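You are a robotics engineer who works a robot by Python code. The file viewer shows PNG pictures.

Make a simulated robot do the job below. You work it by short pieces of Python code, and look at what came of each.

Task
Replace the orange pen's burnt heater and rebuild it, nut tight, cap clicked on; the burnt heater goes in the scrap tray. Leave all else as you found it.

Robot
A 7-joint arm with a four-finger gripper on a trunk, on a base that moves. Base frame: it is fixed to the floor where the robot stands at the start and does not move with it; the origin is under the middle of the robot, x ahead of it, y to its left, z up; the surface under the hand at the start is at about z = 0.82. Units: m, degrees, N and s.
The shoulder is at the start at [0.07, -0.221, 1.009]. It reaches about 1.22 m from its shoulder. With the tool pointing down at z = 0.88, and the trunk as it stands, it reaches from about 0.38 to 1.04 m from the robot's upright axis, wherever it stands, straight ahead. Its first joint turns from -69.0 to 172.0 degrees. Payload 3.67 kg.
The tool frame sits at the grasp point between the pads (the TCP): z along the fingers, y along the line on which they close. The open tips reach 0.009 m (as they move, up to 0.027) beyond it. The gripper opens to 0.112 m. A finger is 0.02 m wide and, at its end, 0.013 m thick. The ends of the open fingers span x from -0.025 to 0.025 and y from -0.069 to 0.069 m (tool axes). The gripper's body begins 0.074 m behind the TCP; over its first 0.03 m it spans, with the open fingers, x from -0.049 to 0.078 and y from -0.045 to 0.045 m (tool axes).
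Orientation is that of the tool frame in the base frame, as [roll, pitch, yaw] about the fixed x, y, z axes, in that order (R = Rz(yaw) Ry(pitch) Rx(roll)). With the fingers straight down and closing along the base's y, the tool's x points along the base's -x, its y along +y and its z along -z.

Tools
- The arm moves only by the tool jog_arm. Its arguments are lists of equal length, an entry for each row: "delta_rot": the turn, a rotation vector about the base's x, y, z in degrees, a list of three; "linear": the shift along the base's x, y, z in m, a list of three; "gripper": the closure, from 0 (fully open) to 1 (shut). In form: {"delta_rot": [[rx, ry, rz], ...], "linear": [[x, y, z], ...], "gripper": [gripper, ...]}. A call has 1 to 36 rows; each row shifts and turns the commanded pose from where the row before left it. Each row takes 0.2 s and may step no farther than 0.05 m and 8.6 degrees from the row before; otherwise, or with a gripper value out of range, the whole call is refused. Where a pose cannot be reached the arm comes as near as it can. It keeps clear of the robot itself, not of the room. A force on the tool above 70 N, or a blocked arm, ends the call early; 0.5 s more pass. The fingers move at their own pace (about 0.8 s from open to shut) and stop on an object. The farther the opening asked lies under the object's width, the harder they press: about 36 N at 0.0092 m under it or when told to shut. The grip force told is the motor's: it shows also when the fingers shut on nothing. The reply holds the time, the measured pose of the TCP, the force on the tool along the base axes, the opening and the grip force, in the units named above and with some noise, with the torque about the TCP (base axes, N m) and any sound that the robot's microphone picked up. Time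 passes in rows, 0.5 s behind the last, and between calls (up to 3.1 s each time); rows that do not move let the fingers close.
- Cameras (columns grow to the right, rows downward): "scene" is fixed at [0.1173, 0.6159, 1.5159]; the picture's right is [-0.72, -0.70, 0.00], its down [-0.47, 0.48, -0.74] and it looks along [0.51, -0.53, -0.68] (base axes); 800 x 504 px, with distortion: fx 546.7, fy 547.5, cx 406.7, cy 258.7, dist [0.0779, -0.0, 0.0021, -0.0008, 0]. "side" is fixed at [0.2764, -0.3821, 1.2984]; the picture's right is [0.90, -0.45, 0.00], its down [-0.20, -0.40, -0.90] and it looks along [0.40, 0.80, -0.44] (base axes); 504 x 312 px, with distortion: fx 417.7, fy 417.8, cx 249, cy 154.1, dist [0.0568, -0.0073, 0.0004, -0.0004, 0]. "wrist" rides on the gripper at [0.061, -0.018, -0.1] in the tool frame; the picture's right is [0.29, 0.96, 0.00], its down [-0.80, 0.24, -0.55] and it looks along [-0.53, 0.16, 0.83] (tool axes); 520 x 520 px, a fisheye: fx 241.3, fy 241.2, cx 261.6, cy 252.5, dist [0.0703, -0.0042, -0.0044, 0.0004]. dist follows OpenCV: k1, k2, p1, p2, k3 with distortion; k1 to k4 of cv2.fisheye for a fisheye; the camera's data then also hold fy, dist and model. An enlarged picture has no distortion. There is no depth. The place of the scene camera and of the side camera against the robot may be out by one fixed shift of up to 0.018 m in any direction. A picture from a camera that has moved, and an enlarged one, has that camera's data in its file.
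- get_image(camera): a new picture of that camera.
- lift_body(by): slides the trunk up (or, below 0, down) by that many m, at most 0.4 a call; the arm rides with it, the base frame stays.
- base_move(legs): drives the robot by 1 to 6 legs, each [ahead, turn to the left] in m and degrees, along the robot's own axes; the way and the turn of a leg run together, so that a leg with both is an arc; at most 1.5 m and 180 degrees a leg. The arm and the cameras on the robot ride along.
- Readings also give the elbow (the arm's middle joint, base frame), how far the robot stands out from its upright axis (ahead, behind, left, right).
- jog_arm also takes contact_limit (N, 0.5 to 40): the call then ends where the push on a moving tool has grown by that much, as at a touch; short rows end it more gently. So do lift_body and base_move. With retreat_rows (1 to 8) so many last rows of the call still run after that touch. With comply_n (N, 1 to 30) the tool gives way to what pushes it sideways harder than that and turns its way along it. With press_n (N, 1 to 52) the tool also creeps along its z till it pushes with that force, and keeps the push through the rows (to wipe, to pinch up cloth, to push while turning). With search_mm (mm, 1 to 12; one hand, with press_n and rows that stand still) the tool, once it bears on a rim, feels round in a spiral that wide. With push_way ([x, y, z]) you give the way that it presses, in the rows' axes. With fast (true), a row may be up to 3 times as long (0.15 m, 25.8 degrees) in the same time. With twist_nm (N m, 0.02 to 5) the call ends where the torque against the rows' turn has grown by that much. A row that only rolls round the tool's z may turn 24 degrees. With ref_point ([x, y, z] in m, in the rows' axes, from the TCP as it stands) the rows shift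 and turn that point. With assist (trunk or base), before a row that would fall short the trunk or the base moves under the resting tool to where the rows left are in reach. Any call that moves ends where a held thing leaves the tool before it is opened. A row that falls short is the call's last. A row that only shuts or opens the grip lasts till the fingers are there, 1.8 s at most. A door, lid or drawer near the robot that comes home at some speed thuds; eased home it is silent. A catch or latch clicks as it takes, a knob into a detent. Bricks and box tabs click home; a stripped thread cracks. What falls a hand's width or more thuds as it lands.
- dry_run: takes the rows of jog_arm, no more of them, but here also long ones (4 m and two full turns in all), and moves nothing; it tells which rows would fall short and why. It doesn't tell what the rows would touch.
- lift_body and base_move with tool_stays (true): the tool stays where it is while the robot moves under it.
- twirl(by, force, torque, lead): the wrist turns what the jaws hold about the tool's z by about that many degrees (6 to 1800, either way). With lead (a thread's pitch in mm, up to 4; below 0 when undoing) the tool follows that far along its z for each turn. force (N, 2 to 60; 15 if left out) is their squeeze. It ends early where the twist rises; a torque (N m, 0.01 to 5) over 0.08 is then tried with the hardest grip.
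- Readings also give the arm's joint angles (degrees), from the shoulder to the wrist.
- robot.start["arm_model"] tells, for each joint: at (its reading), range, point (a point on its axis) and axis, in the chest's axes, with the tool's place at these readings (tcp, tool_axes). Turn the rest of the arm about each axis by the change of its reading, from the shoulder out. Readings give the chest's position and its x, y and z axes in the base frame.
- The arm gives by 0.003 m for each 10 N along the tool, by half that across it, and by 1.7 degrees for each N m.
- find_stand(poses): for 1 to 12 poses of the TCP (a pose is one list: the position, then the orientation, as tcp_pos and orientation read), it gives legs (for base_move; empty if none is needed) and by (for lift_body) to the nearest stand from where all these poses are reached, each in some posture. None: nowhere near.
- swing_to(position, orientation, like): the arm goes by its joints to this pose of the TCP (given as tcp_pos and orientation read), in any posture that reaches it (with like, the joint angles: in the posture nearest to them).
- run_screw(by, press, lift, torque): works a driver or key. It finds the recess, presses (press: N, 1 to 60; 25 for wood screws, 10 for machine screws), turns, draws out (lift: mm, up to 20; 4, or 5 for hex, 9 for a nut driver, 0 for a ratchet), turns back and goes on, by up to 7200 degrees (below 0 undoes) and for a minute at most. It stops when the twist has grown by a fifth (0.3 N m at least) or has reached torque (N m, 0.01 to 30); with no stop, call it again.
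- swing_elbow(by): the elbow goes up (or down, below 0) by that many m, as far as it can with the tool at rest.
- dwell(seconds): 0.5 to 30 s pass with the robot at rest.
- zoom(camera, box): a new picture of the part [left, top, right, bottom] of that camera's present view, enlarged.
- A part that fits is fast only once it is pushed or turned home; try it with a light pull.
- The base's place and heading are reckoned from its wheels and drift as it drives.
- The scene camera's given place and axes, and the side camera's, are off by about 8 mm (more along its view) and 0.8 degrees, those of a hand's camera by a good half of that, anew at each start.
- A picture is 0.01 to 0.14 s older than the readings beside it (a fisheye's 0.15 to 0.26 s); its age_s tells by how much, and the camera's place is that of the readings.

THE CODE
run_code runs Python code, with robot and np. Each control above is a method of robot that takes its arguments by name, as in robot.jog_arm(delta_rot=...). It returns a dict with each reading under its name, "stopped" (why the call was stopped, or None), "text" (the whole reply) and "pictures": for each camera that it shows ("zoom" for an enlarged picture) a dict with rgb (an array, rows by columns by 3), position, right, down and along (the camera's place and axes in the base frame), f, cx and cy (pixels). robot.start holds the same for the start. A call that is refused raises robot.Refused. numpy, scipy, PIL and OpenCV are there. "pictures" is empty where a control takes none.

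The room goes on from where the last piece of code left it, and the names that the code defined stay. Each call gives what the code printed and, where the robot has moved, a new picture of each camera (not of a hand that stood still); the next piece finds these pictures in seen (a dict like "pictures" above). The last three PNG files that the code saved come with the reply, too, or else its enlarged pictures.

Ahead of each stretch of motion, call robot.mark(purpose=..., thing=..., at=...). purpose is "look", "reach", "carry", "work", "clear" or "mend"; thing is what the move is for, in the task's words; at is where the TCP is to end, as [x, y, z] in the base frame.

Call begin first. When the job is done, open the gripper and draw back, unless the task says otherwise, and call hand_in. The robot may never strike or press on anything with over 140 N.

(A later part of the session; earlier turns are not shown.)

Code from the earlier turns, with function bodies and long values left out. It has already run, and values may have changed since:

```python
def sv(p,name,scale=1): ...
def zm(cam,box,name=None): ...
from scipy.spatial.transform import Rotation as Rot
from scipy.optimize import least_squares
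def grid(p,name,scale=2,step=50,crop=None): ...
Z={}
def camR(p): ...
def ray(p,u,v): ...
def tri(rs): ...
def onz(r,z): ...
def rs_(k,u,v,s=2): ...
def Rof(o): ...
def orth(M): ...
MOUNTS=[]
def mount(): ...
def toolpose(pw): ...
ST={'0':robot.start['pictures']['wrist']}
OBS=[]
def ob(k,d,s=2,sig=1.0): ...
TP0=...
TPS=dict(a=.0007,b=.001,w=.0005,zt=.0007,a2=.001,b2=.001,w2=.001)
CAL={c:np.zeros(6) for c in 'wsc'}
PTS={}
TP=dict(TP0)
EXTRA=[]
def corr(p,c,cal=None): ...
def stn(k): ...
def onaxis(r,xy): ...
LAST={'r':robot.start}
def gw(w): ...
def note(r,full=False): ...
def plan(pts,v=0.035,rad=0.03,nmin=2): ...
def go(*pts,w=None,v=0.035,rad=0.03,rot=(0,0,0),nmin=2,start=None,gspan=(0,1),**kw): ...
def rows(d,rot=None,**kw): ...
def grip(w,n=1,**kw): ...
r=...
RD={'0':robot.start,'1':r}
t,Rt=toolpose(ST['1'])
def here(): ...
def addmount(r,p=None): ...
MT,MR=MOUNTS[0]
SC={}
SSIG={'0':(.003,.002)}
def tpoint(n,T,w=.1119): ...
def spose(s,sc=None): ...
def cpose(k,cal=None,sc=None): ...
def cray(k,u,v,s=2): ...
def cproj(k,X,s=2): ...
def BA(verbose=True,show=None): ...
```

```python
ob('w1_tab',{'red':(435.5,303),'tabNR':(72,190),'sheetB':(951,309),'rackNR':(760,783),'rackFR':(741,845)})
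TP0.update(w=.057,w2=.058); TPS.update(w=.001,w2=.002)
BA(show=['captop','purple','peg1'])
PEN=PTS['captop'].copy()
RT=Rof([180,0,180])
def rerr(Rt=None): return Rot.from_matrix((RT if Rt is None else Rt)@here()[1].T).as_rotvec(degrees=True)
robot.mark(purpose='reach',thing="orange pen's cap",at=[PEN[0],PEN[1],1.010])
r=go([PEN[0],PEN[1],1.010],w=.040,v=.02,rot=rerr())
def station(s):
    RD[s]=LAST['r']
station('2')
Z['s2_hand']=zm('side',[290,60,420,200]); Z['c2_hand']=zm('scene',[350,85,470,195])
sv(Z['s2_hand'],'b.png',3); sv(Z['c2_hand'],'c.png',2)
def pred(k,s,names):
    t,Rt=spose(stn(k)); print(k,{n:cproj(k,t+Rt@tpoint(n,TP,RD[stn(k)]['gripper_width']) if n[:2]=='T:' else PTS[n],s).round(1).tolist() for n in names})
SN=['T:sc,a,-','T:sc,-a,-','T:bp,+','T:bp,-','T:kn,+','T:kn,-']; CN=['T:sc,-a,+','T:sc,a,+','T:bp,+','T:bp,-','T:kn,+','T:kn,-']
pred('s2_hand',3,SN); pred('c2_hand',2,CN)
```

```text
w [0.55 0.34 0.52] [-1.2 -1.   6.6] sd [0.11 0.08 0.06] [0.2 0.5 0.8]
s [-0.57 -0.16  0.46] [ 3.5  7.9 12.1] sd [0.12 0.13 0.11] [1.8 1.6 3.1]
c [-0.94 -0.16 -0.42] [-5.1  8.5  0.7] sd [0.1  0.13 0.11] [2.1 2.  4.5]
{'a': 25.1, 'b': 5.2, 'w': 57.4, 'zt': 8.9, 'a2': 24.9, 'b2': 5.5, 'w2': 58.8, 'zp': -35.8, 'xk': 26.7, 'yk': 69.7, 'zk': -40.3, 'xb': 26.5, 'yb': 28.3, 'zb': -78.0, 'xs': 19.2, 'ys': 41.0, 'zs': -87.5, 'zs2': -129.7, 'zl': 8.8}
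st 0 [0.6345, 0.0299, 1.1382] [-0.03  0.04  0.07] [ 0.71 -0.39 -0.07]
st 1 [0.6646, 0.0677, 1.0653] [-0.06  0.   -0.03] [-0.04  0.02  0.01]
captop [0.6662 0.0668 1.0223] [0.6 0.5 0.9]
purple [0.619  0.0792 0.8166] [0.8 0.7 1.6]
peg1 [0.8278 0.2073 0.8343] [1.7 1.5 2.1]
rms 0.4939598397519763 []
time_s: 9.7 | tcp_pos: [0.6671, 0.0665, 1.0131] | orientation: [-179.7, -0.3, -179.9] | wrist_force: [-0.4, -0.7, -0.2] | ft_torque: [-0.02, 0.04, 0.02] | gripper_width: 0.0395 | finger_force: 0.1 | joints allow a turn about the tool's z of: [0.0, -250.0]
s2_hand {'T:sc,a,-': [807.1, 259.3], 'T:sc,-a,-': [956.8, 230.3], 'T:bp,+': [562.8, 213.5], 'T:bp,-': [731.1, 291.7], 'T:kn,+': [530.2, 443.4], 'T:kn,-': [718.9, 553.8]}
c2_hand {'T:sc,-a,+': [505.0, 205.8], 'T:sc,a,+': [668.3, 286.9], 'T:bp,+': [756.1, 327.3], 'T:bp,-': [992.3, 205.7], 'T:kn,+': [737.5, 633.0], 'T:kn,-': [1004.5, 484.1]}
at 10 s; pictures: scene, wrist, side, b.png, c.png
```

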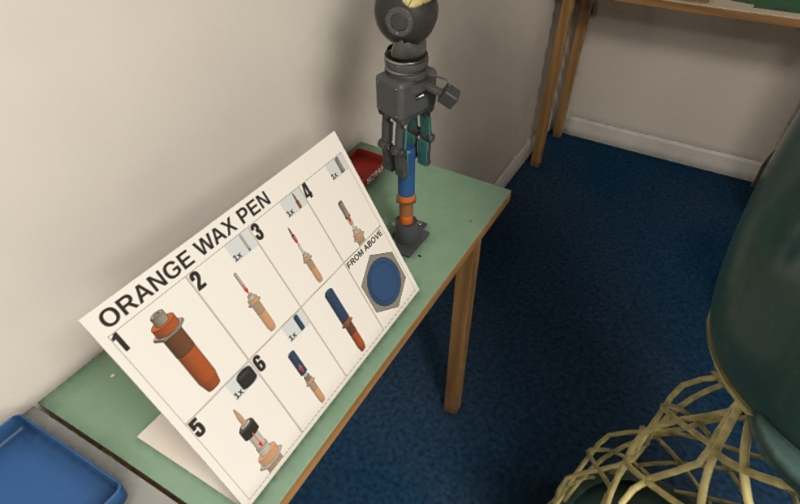

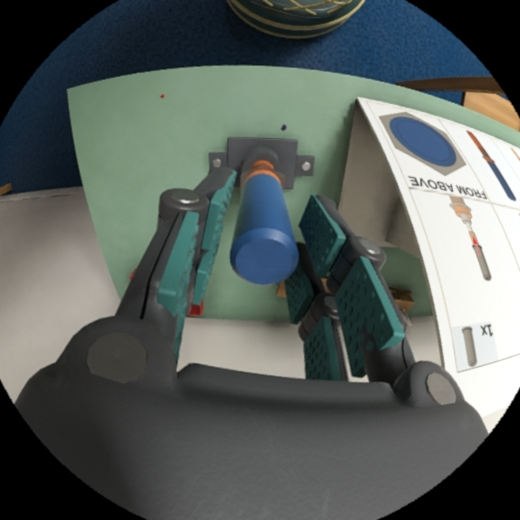

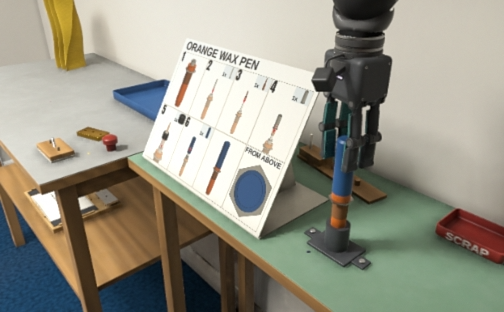

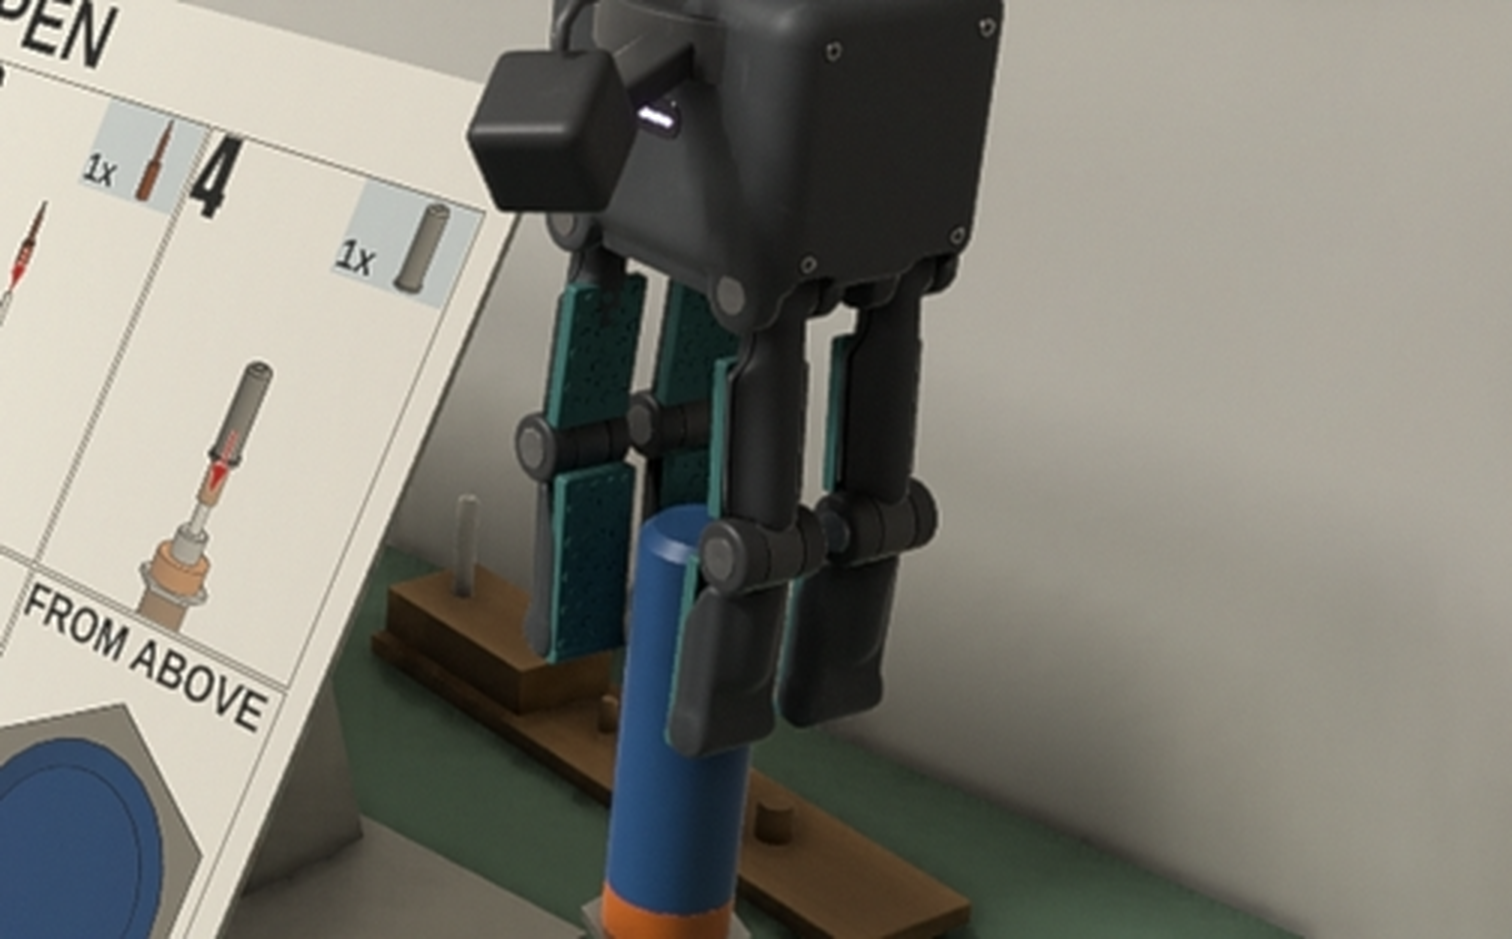

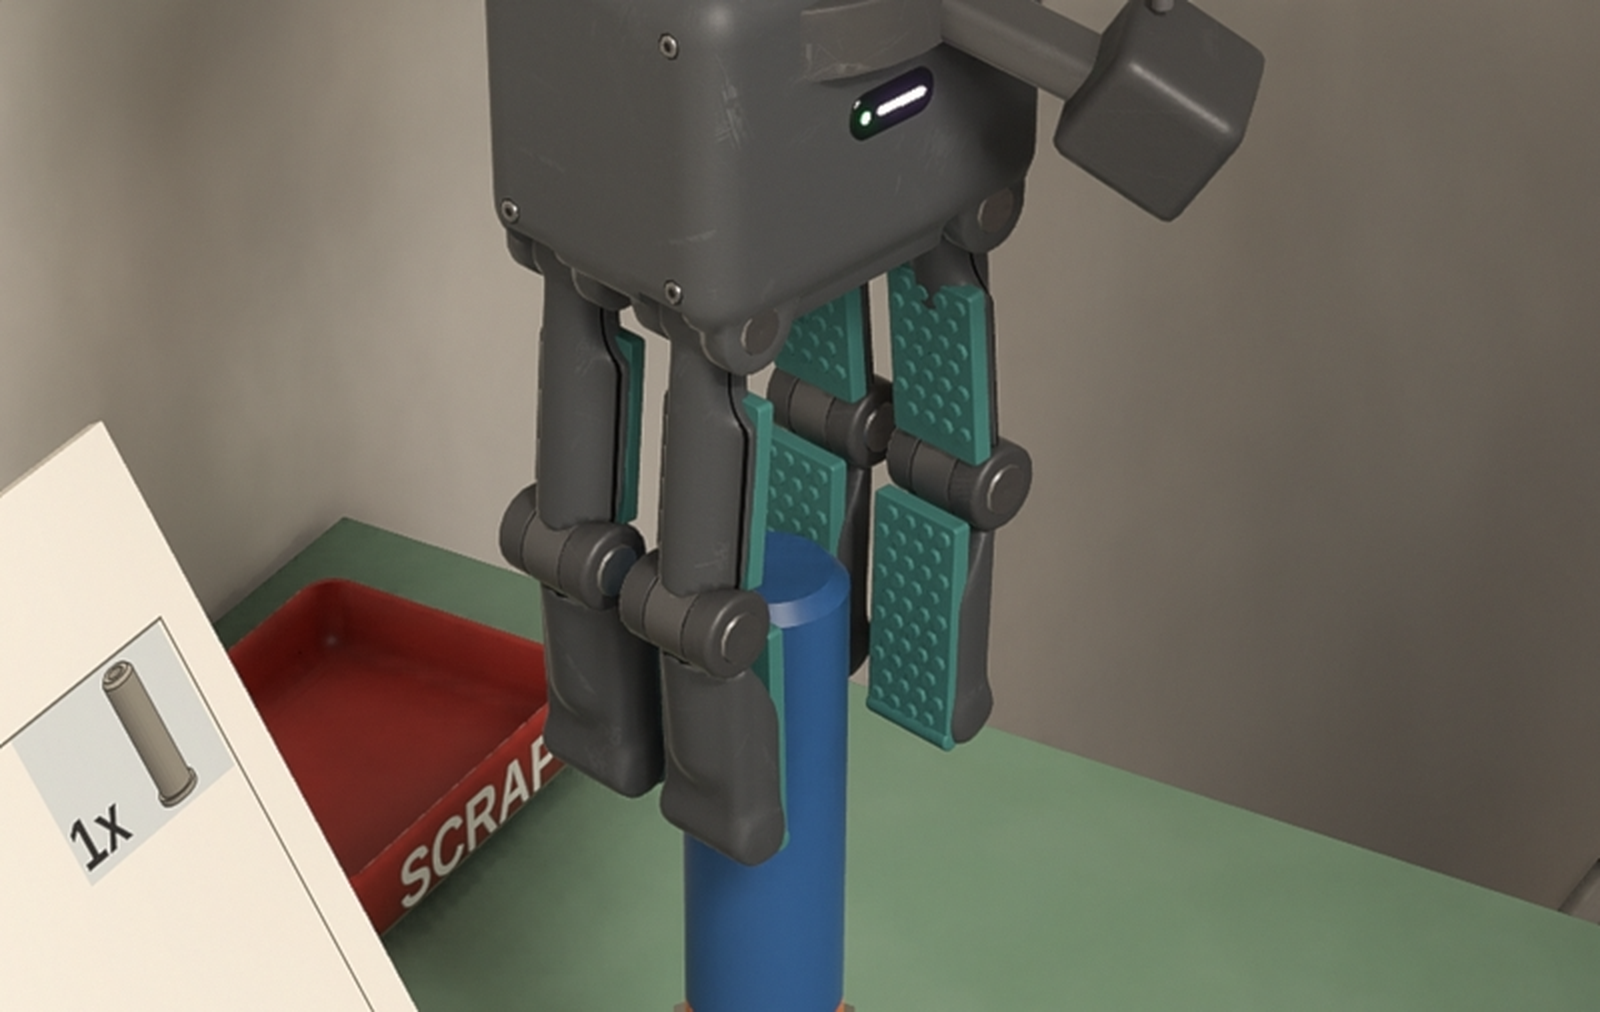

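```python
def settle(t=0.5):
    r=note(robot.dwell(seconds=t)); a,R=toolpose(robot.get_image(camera='wrist')['pictures']['wrist']); print('cam-derived',a,R[:,2]); return r
settle(); station('2')
Z['s2_hand']=zm('side',[290,60,420,200]); Z['c2_hand']=zm('scene',[350,85,470,195]); Z['w2_pen']=zm('wrist',[175,112,355,292]); Z['w2_heat']=zm('wrist',[360,260,440,340])
sv(Z['s2_hand'],'b.png',3); sv(Z['c2_hand'],'c.png',2); sv(Z['w2_pen'],'a.png',2)
pred('s2_hand',3,SN); pred('c2_hand',2,CN); pred('w2_pen',2,['captop','boltR','boltL','purple','hexF','hexFR','hexFL'])
```

```text
time_s: 10.2 | tcp_pos: [0.667, 0.0665, 1.0131] | orientation: [-179.7, -0.3, 180.0] | wrist_force: [0.1, -0.4, -0.3] | mean force: [0.18, 0.12, 0.2] | ft_torque: [0.02, 0.0, 0.0] | gripper_width: 0.0395 | finger_force: 0.0
cam-derived [0.665  0.0662 1.0128] [-0.0036 -0.0052 -1.    ]
s2_hand {'T:sc,a,-': [806.3, 259.4], 'T:sc,-a,-': [956.3, 230.5], 'T:bp,+': [562.5, 213.4], 'T:bp,-': [730.3, 291.8], 'T:kn,+': [529.9, 443.4], 'T:kn,-': [718.2, 553.8]}
c2_hand {'T:sc,-a,+': [505.3, 205.8], 'T:sc,a,+': [668.3, 287.0], 'T:bp,+': [756.1, 327.5], 'T:bp,-': [992.7, 206.1], 'T:kn,+': [737.4, 633.2], 'T:kn,-': [1005.0, 484.5]}
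w2_pen {'captop': [506.9, 865.6], 'boltR': [260.6, 350.9], 'boltL': [730.6, 368.6], 'purple': [616.3, 142.6], 'hexF': [504.0, 355.6], 'hexFR': [387.6, 419.7], 'hexFL': [616.2, 431.0]}
at 10 s; pictures: scene, wrist, side, b.png, c.png, a.png
```

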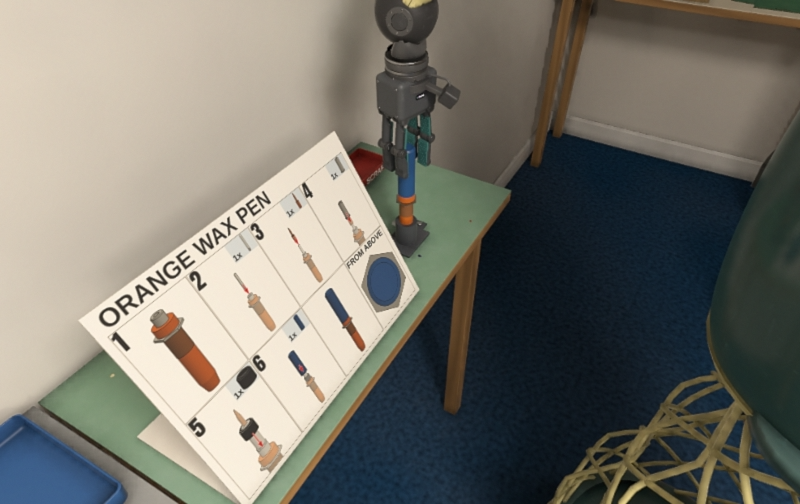

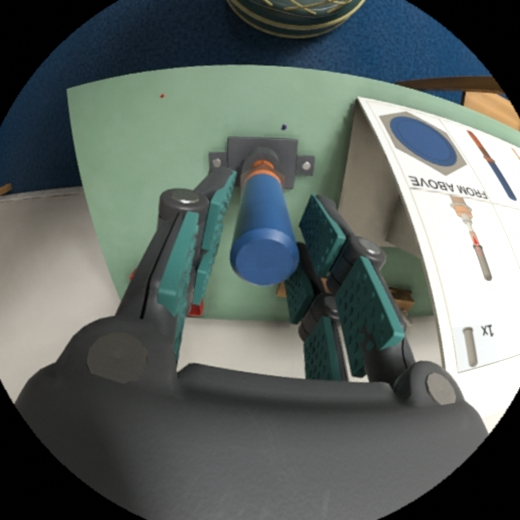

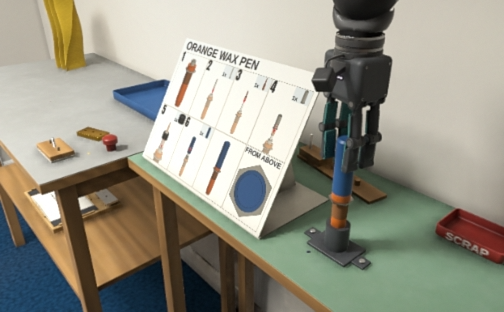

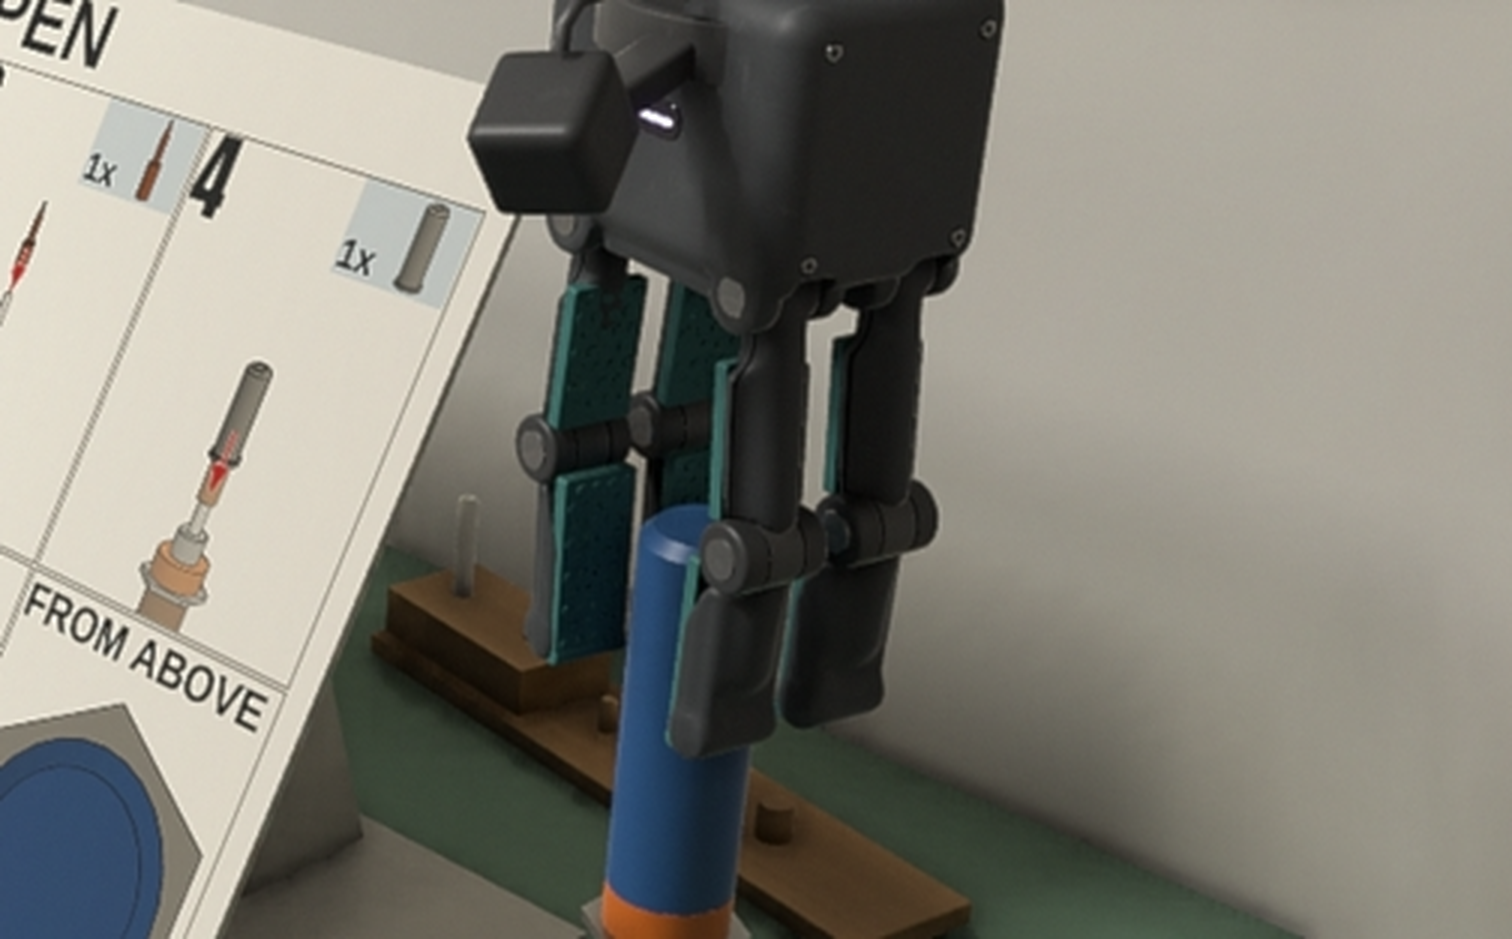

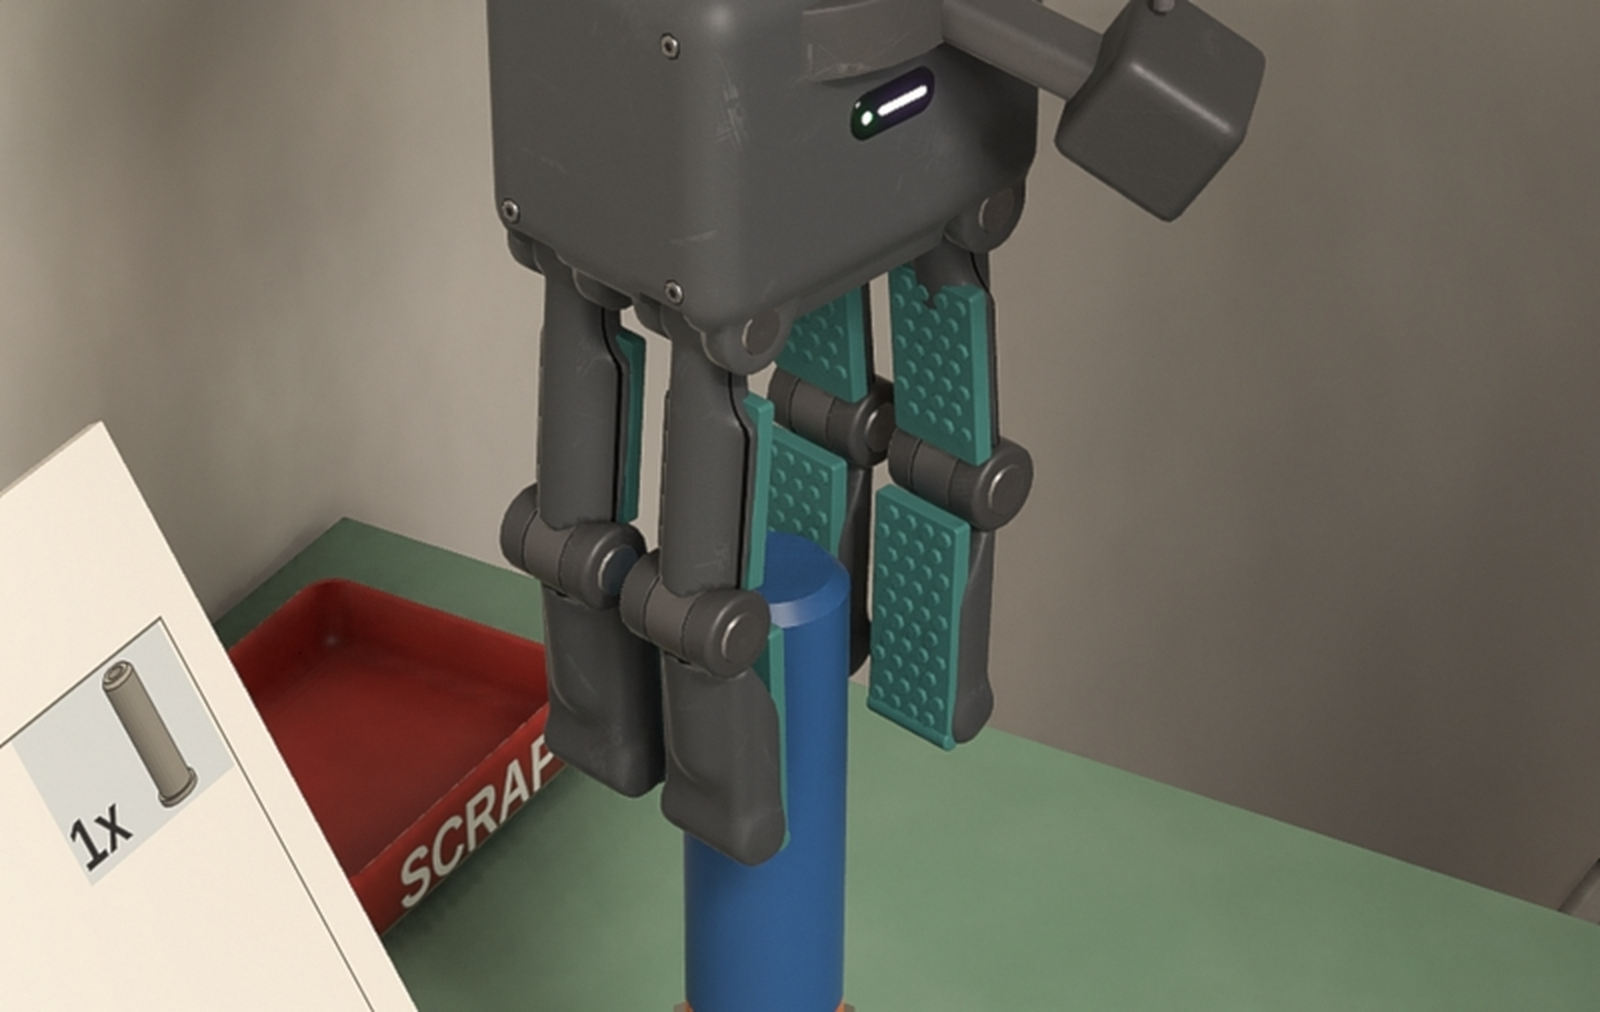

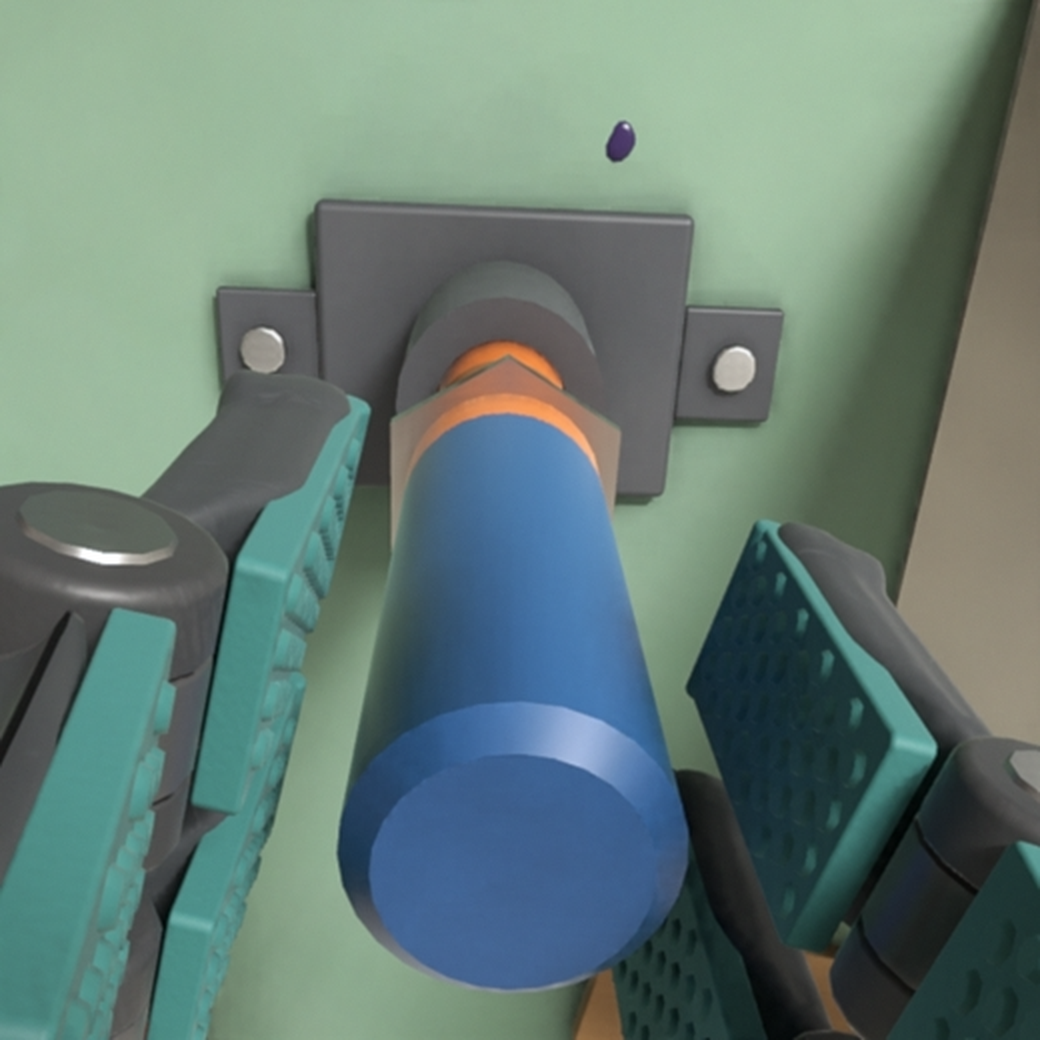

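```python
ST['2']=robot.get_image(camera='wrist')['pictures']['wrist']
def station(s):
    RD[s]=LAST['r']; ST[s]=robot.get_image(camera='wrist')['pictures']['wrist']; SSIG[s]=(.003,.001)
for s in '012': SSIG[s]=(.003,.001)
ob('c2_hand',{'T:sc,-a,+':(511,211),'T:sc,a,+':(673,292),'T:sc2,a,+':(669,46),'T:bp,+':(761,332),'T:bp,-':(996,211),'T:kn,+':(743,636),'T:kn,-':(1007,484)},sig=.6)
ob('c2_hand',{'T:lip,a,-':(948,745),'T:lip,b,-':(870,702),'T:top,a,-':(959,526),'T:top,b,-':(879,490)})
ob('s2_hand',{'T:sc,a,-':(809,265.5),'T:sc,-a,-':(958,237),'T:sc2,a,-':(834,52),'T:sc2,-a,-':(989,28),'T:bp,-':(731,298),'T:kn,+':(532,448),'T:kn,-':(719,554)},s=3,sig=.6)
ob('w2_pen',{'captop':(512,869),'boltR':(263,350),'boltL':(734,368.5),'purple':(620.5,142),'hexF':(509,355),'hexFR':(391,419),'hexFL':(620,430)})
ob('w2_pen',{'T:lip,a,-':(366,407),'T:lip,a,+':(758,524),'T:lip,b,+':(690,689),'T:top,a,+':(897,741),'T:top,a,-':(283,574)},sig=2)
BA(show=['captop','purple','peg1'])
def cmp():
    for s in SC:
        t,R=spose(s); a,Ra=toolpose(ST[s]); print(s,'vision-reading',((t-RD[s]['tcp_pos'])*1000).round(1),np.degrees(SC[s][:3]).round(2),' vision-cam',((t-a)*1000).round(1),Rot.from_matrix(R@Ra.T).as_rotvec(degrees=True).round(2))
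cmp()
t,R=spose('2'); print('cap in tool',R.T@(PTS['captop']-t))
```

```text
w [0.55 0.32 0.51] [-1.1 -1.   7. ] sd [0.1  0.07 0.06] [0.2 0.4 0.7]
s [-0.61 -0.1   0.5 ] [ 2.9  7.  14. ] sd [0.12 0.13 0.11] [1.7 1.6 2.2]
c [-0.95 -0.08 -0.35] [-6.7  7.8  2.8] sd [0.1  0.13 0.11] [2.1 1.8 3.1]
{'a': 25.0, 'b': 5.2, 'w': 57.2, 'zt': 8.9, 'a2': 24.8, 'b2': 5.5, 'w2': 58.6, 'zp': -35.7, 'xk': 26.5, 'yk': 69.4, 'zk': -40.1, 'xb': 26.4, 'yb': 28.3, 'zb': -77.6, 'xs': 19.1, 'ys': 40.9, 'zs': -87.1, 'zs2': -129.3, 'zl': 8.8}
st 0 [0.6345, 0.0299, 1.1382] [-0.05  0.07 -0.01] [0.52 0.06 0.04]
st 1 [0.6646, 0.0677, 1.0653] [-0.08  0.04 -0.12] [-0.28  0.29  0.34]
st 2 [0.667, 0.0665, 1.0131] [ 0.   -0.11  0.12] [-0.23 -0.37 -0.36]
captop [0.666  0.0671 1.0225] [0.7 0.6 1. ]
purple [0.6189 0.0795 0.8174] [0.8 0.8 1.4]
peg1 [0.8272 0.2068 0.835 ] [1.6 1.4 2. ]
rms 0.5599679795641019 [('c2_hand', 'T:kn,-', [-0.0, 2.6]), ('s2_hand', 'T:kn,-', [0.5, 2.4])]
0 vision-reading [0.5 0.1 0. ] [-0.05  0.07 -0.01]  vision-cam [0.5 0.1 0. ] [-0.05  0.07 -0.01]
1 vision-reading [-0.3  0.3  0.3] [-0.08  0.04 -0.12]  vision-cam [ 1.8 -0.5  0.1] [-0.01  0.17  0.04]
2 vision-reading [-0.2 -0.4 -0.4] [ 0.   -0.11  0.12]  vision-cam [ 1.7 -0.1 -0. ] [ 0.   -0.02  0.05]
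cap in tool [ 0.0008  0.0009 -0.0098]
at 10 s; pictures: none, as the robot has not moved
```

```python
PEN=PTS['captop'].copy()
r=go([PEN[0]+.0002,PEN[1]+.0002,1.009],w=.032,v=.02,rot=rerr())
r=grip(0.018)
print(r['text'])
```

```text
time_s: 11.3 | tcp_pos: [0.6655, 0.0664, 1.0073] | orientation: [180.0, 0.1, 180.0] | wrist_force: [0.4, -1.0, -0.7] | ft_torque: [-0.01, 0.0, 0.01] | gripper_width: 0.0317 | finger_force: 0.1 | joints allow a turn about the tool's z of: [0.0, -250.0]
time_s: 11.9 | tcp_pos: [0.6658, 0.0668, 1.0074] | orientation: [180.0, 0.0, -179.8] | wrist_force: [0.3, 0.9, 0.1] | mean force: [-0.16, 0.94, 0.67] | ft_torque: [-0.04, 0.0, 0.06] | gripper_width: 0.0285 | finger_force: 31.7 | joints allow a turn about the tool's z of: [0.0, -250.0]
time_s: 11.9
tcp_pos: [0.6658, 0.0668, 1.0074]
orientation: [180.0, 0.0, -179.8]
wrist_force: [0.3, 0.9, 0.1]
mean force: [-0.16, 0.94, 0.67]
ft_torque: [-0.04, 0.0, 0.06]
gripper_width: 0.0285
finger_force: 31.7
joint angles: [136.9, -15.4, 21.0, 105.6, -7.3, -29.3, 31.8]
elbow: [0.4362, -0.0699, 1.6263]
joints allow a turn about the tool's z of: [0.0, -250.0]
trunk travel left (down, up): [-0.737, 0.103]
robot x, y, heading: [0.001, 0.0032, 0.2]
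stands out: [0.734, 0.28, 0.3, 0.304]
chest position: [0.0001, 0.0, 1.2893]
chest axes: [[1.0, 0.0001, -0.0002], [-0.0001, 1.0, 0.0], [0.0002, 0.0, 1.0]]
at 12 s; pictures: scene, wrist, side
```

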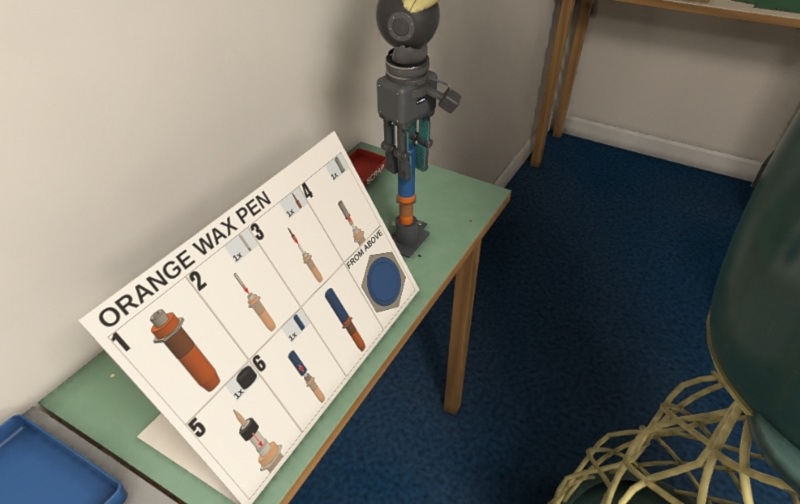

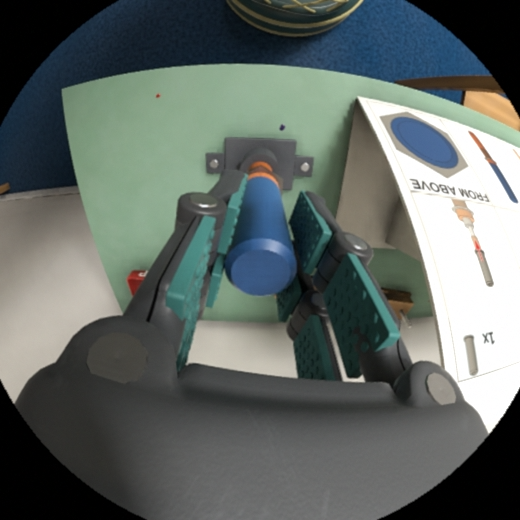

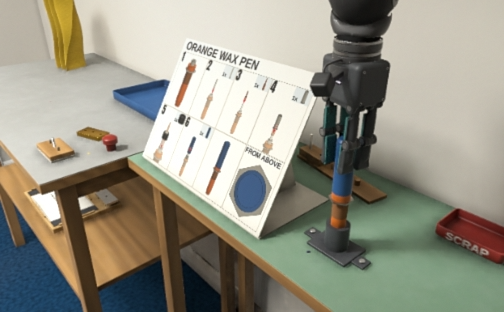

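```python
station('3'); CAPGRIP=here()[0].copy()
Z['w3_pen']=zm('wrist',[175,122,355,302]); Z['s3_pen']=zm('side',[298,175,382,227]); Z['c3_pen']=zm('scene',[340,150,474,234])
robot.mark(purpose='work',thing="orange pen's cap",at=[.666,.067,1.112])
r=rows([[0,0,.002]]*6+[[0,0,.003]]*2)
if not r['stopped'] and abs(r['wrist_force'][2])<5:
    r=go(here()[0]+[0,0,.088],v=.025)
Z['s4_pen']=zm('side',[290,120,400,215]); Z['c4_pen']=zm('scene',[340,125,474,209])
sv(Z['s4_pen'],'a.png',3); sv(Z['c4_pen'],'b.png',2)
```

```text
time_s: 14.0 | tcp_pos: [0.6647, 0.0662, 1.0259] | orientation: [-179.9, 0.2, 180.0] | wrist_force: [0.6, 0.5, 0.5] | ft_torque: [-0.03, 0.01, 0.02] | gripper_width: 0.0279 | finger_force: 29.9 | joints allow a turn about the tool's z of: [0.0, -250.0] | heard: pop
time_s: 15.6 | tcp_pos: [0.6639, 0.0658, 1.1142] | orientation: [-179.9, 0.2, 180.0] | wrist_force: [-0.2, -0.1, -0.4] | ft_torque: [0.01, -0.04, -0.05] | gripper_width: 0.0279 | finger_force: 30.0 | joints allow a turn about the tool's z of: [10.0, -250.0]
at 16 s; pictures: scene, wrist, side, a.png, b.png
```

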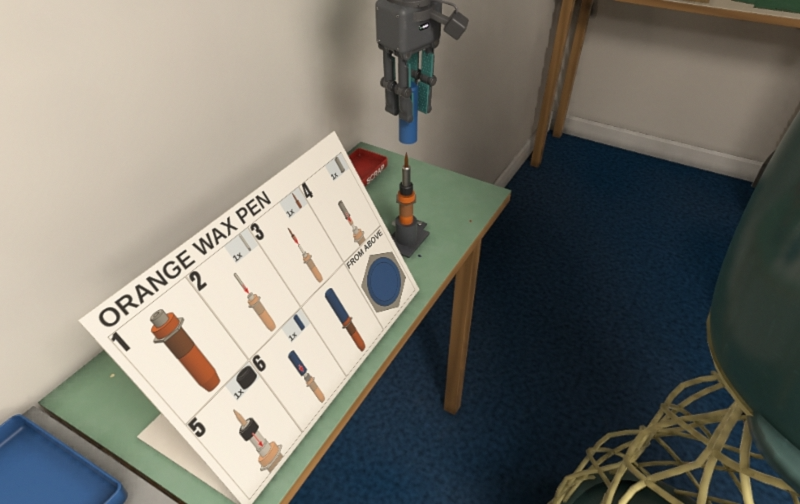

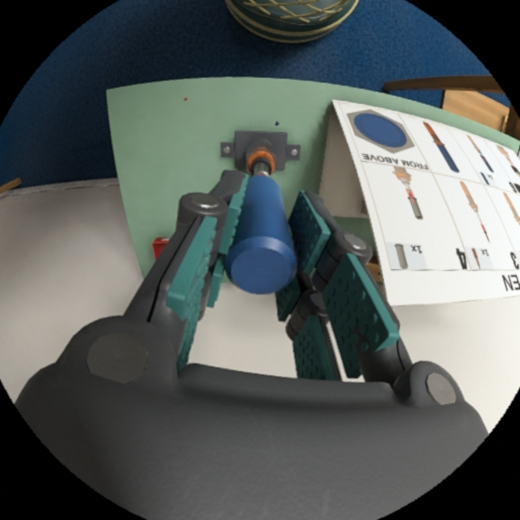

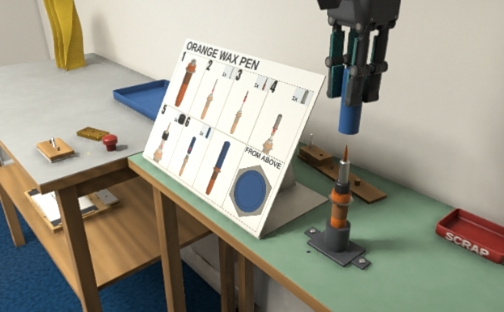

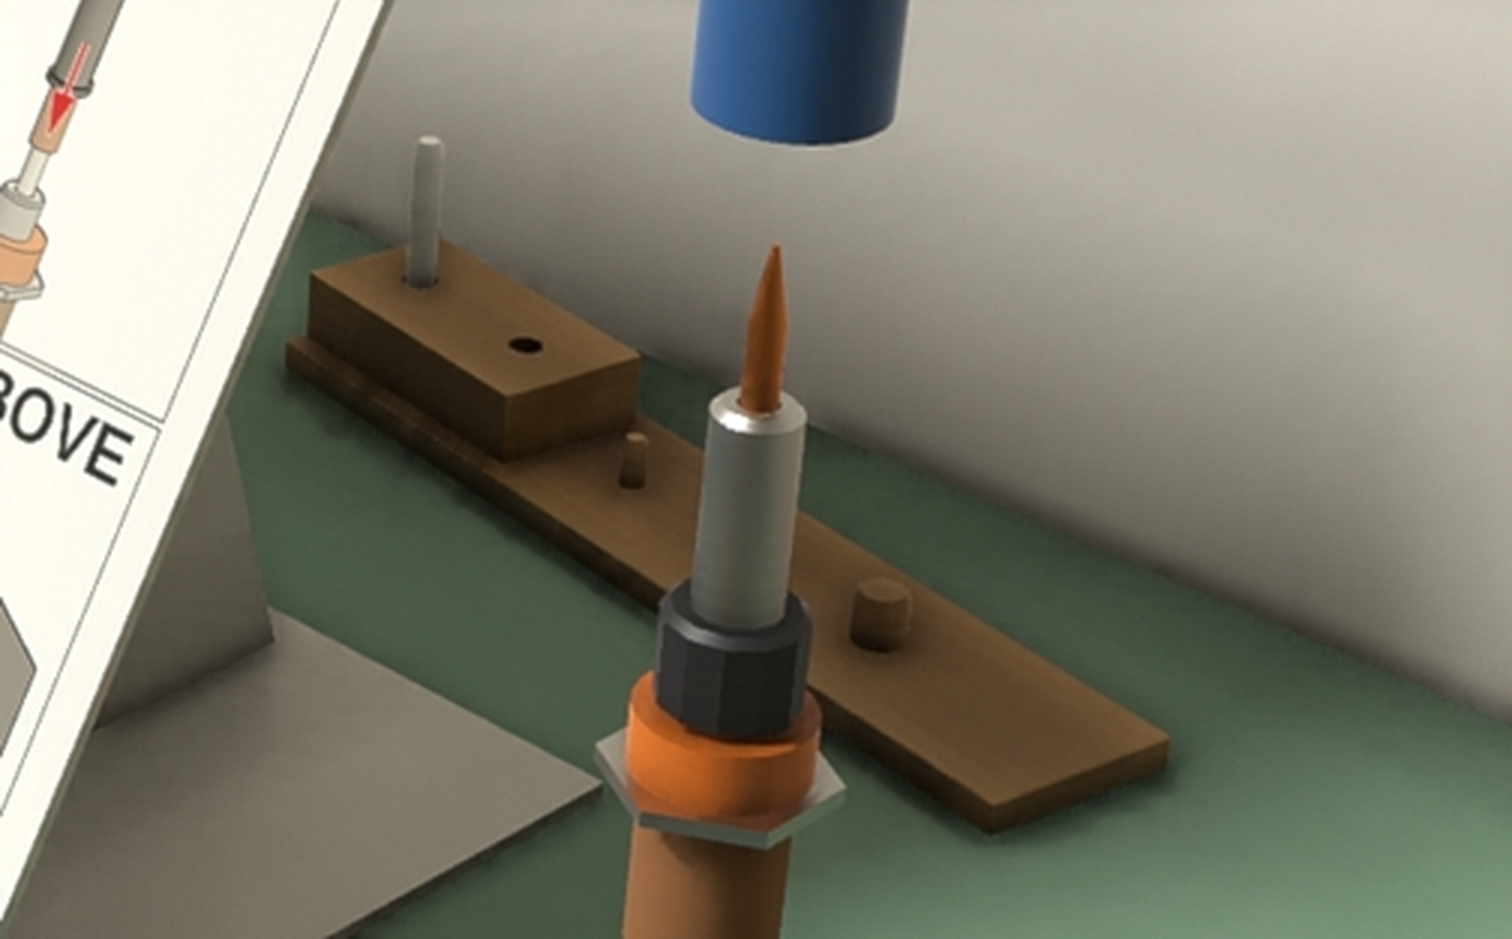

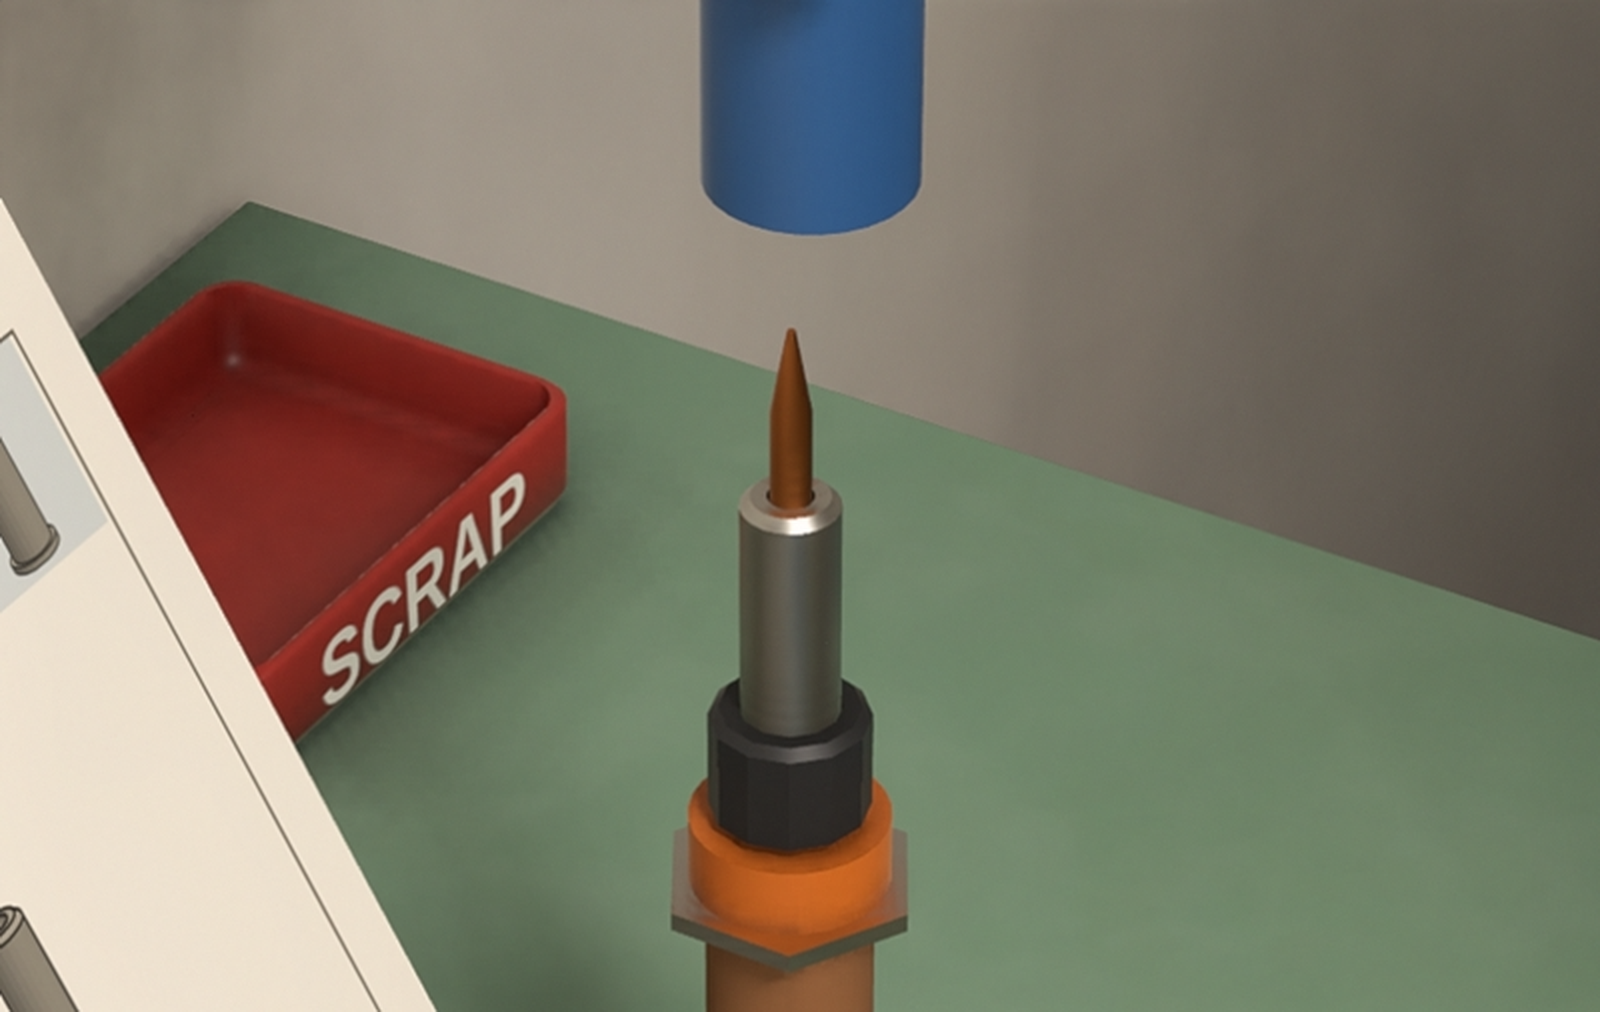

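```python
station('4')
ob('s4_pen',{'point':(776,246),'slvtop':(760,402),'peg1':(882,591),'peg3':(636,437)},s=3) if False else ob('s4_pen',{'point':(776,246),'slvtop':(760,402)},s=3)
ob('c4_pen',{'point':(791.5,329),'slvtop':(791,497)})
for n,a,b in [('point',(776,246),(791.5,329)),('cone base',(768,323),(791,410)),('slvtop',(760,402),(791,497)),('nut top rim',(735,615),(790,716)),('collar top',(726,702),(790,817)),('capbot',(795,108),(811,180))]:
    print(n,tri([cray('s4_pen',*a,3),cray('c4_pen',*b)]))
def wid(k,a,b,xy,s=2): return round(1000*np.linalg.norm(onaxis(cray(k,*a,s),xy)-onaxis(cray(k,*b,s),xy)),2)
print('shank',wid('c4_pen',(770,450),(812,450),PEN),'sleeve',wid('c4_pen',(739.5,600),(842,600),PEN),'nut',wid('c4_pen',(708,750),(873,750),PEN),'collar',wid('c4_pen',(688,830),(892,830),PEN),'cap',wid('c4_pen',(701,150),(922,150),PEN),'hole',wid('c4_pen',(766,497),(816,497),PEN))
dc=cpose('c4_pen')[0]-PEN; dc[2]=0; dc/=np.linalg.norm(dc)
print('nut front top/bot',[onaxis(cray('c4_pen',790,v),PEN+dc*.0115)[2] for v in (762,849)],'collar front',[onaxis(cray('c4_pen',790,v),PEN+dc*.0148)[2] for v in (881,937)])
```

```text
point (array([0.6663, 0.0672, 1.0125]), [np.float64(0.1), np.float64(0.1)])
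cone base (array([0.6663, 0.0672, 0.9993]), [np.float64(0.0), np.float64(0.0)])
slvtop (array([0.6663, 0.0674, 0.9852]), [np.float64(0.3), np.float64(0.3)])
nut top rim (array([0.6662, 0.0674, 0.9471]), [np.float64(0.0), np.float64(0.0)])
collar top (array([0.6661, 0.0679, 0.93  ]), [np.float64(0.7), np.float64(0.7)])
capbot (array([0.665 , 0.0651, 1.0361]), [np.float64(0.3), np.float64(0.3)])
shank 5.91 sleeve 14.7 nut 24.13 collar 30.14 cap 29.99 hole 7.08
nut front top/bot [np.float64(0.9472254485038514), np.float64(0.9316255289481741)] collar front [np.float64(0.928301502284963), np.float64(0.9180289411162282)]
at 16 s; pictures: none, as the robot has not moved
```

```python
robot.mark(purpose='carry',thing="orange pen's cap",at=[.77,.04,.896])
r=go([.77,.04,1.105],[.77,.04,.903],v=.04,rad=.06,rot=(0,-.1,0))
r=rows([[0,0,-.001]]*13,contact_limit=3)
Z['s5_cap']=zm('side',[350,130,460,250]); Z['c5_cap']=zm('scene',[320,120,460,220])
sv(Z['s5_cap'],'a.png',3); sv(Z['c5_cap'],'b.png',2)
```

```text
time_s: 18.0 | tcp_pos: [0.771, 0.038, 0.9017] | orientation: [179.9, 0.5, -180.0] | wrist_force: [-0.3, 0.1, -0.6] | ft_torque: [0.0, -0.01, 0.0] | gripper_width: 0.0279 | finger_force: 29.8 | joints allow a turn about the tool's z of: [40.0, -240.0]
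time_s: 20.5 | tcp_pos: [0.7705, 0.0396, 0.8962] | orientation: [179.9, 0.5, 179.9] | wrist_force: [0.4, -1.0, 0.8] | ft_torque: [-0.02, -0.03, -0.03] | gripper_width: 0.0279 | finger_force: 29.6 | joints allow a turn about the tool's z of: [30.0, -240.0] | stopped in row 10: the force on the tool changed by as much as was asked; the commanded pose now lies on the row's line, as far along as the tool got
at 20 s; pictures: scene, wrist, side, a.png, b.png
```

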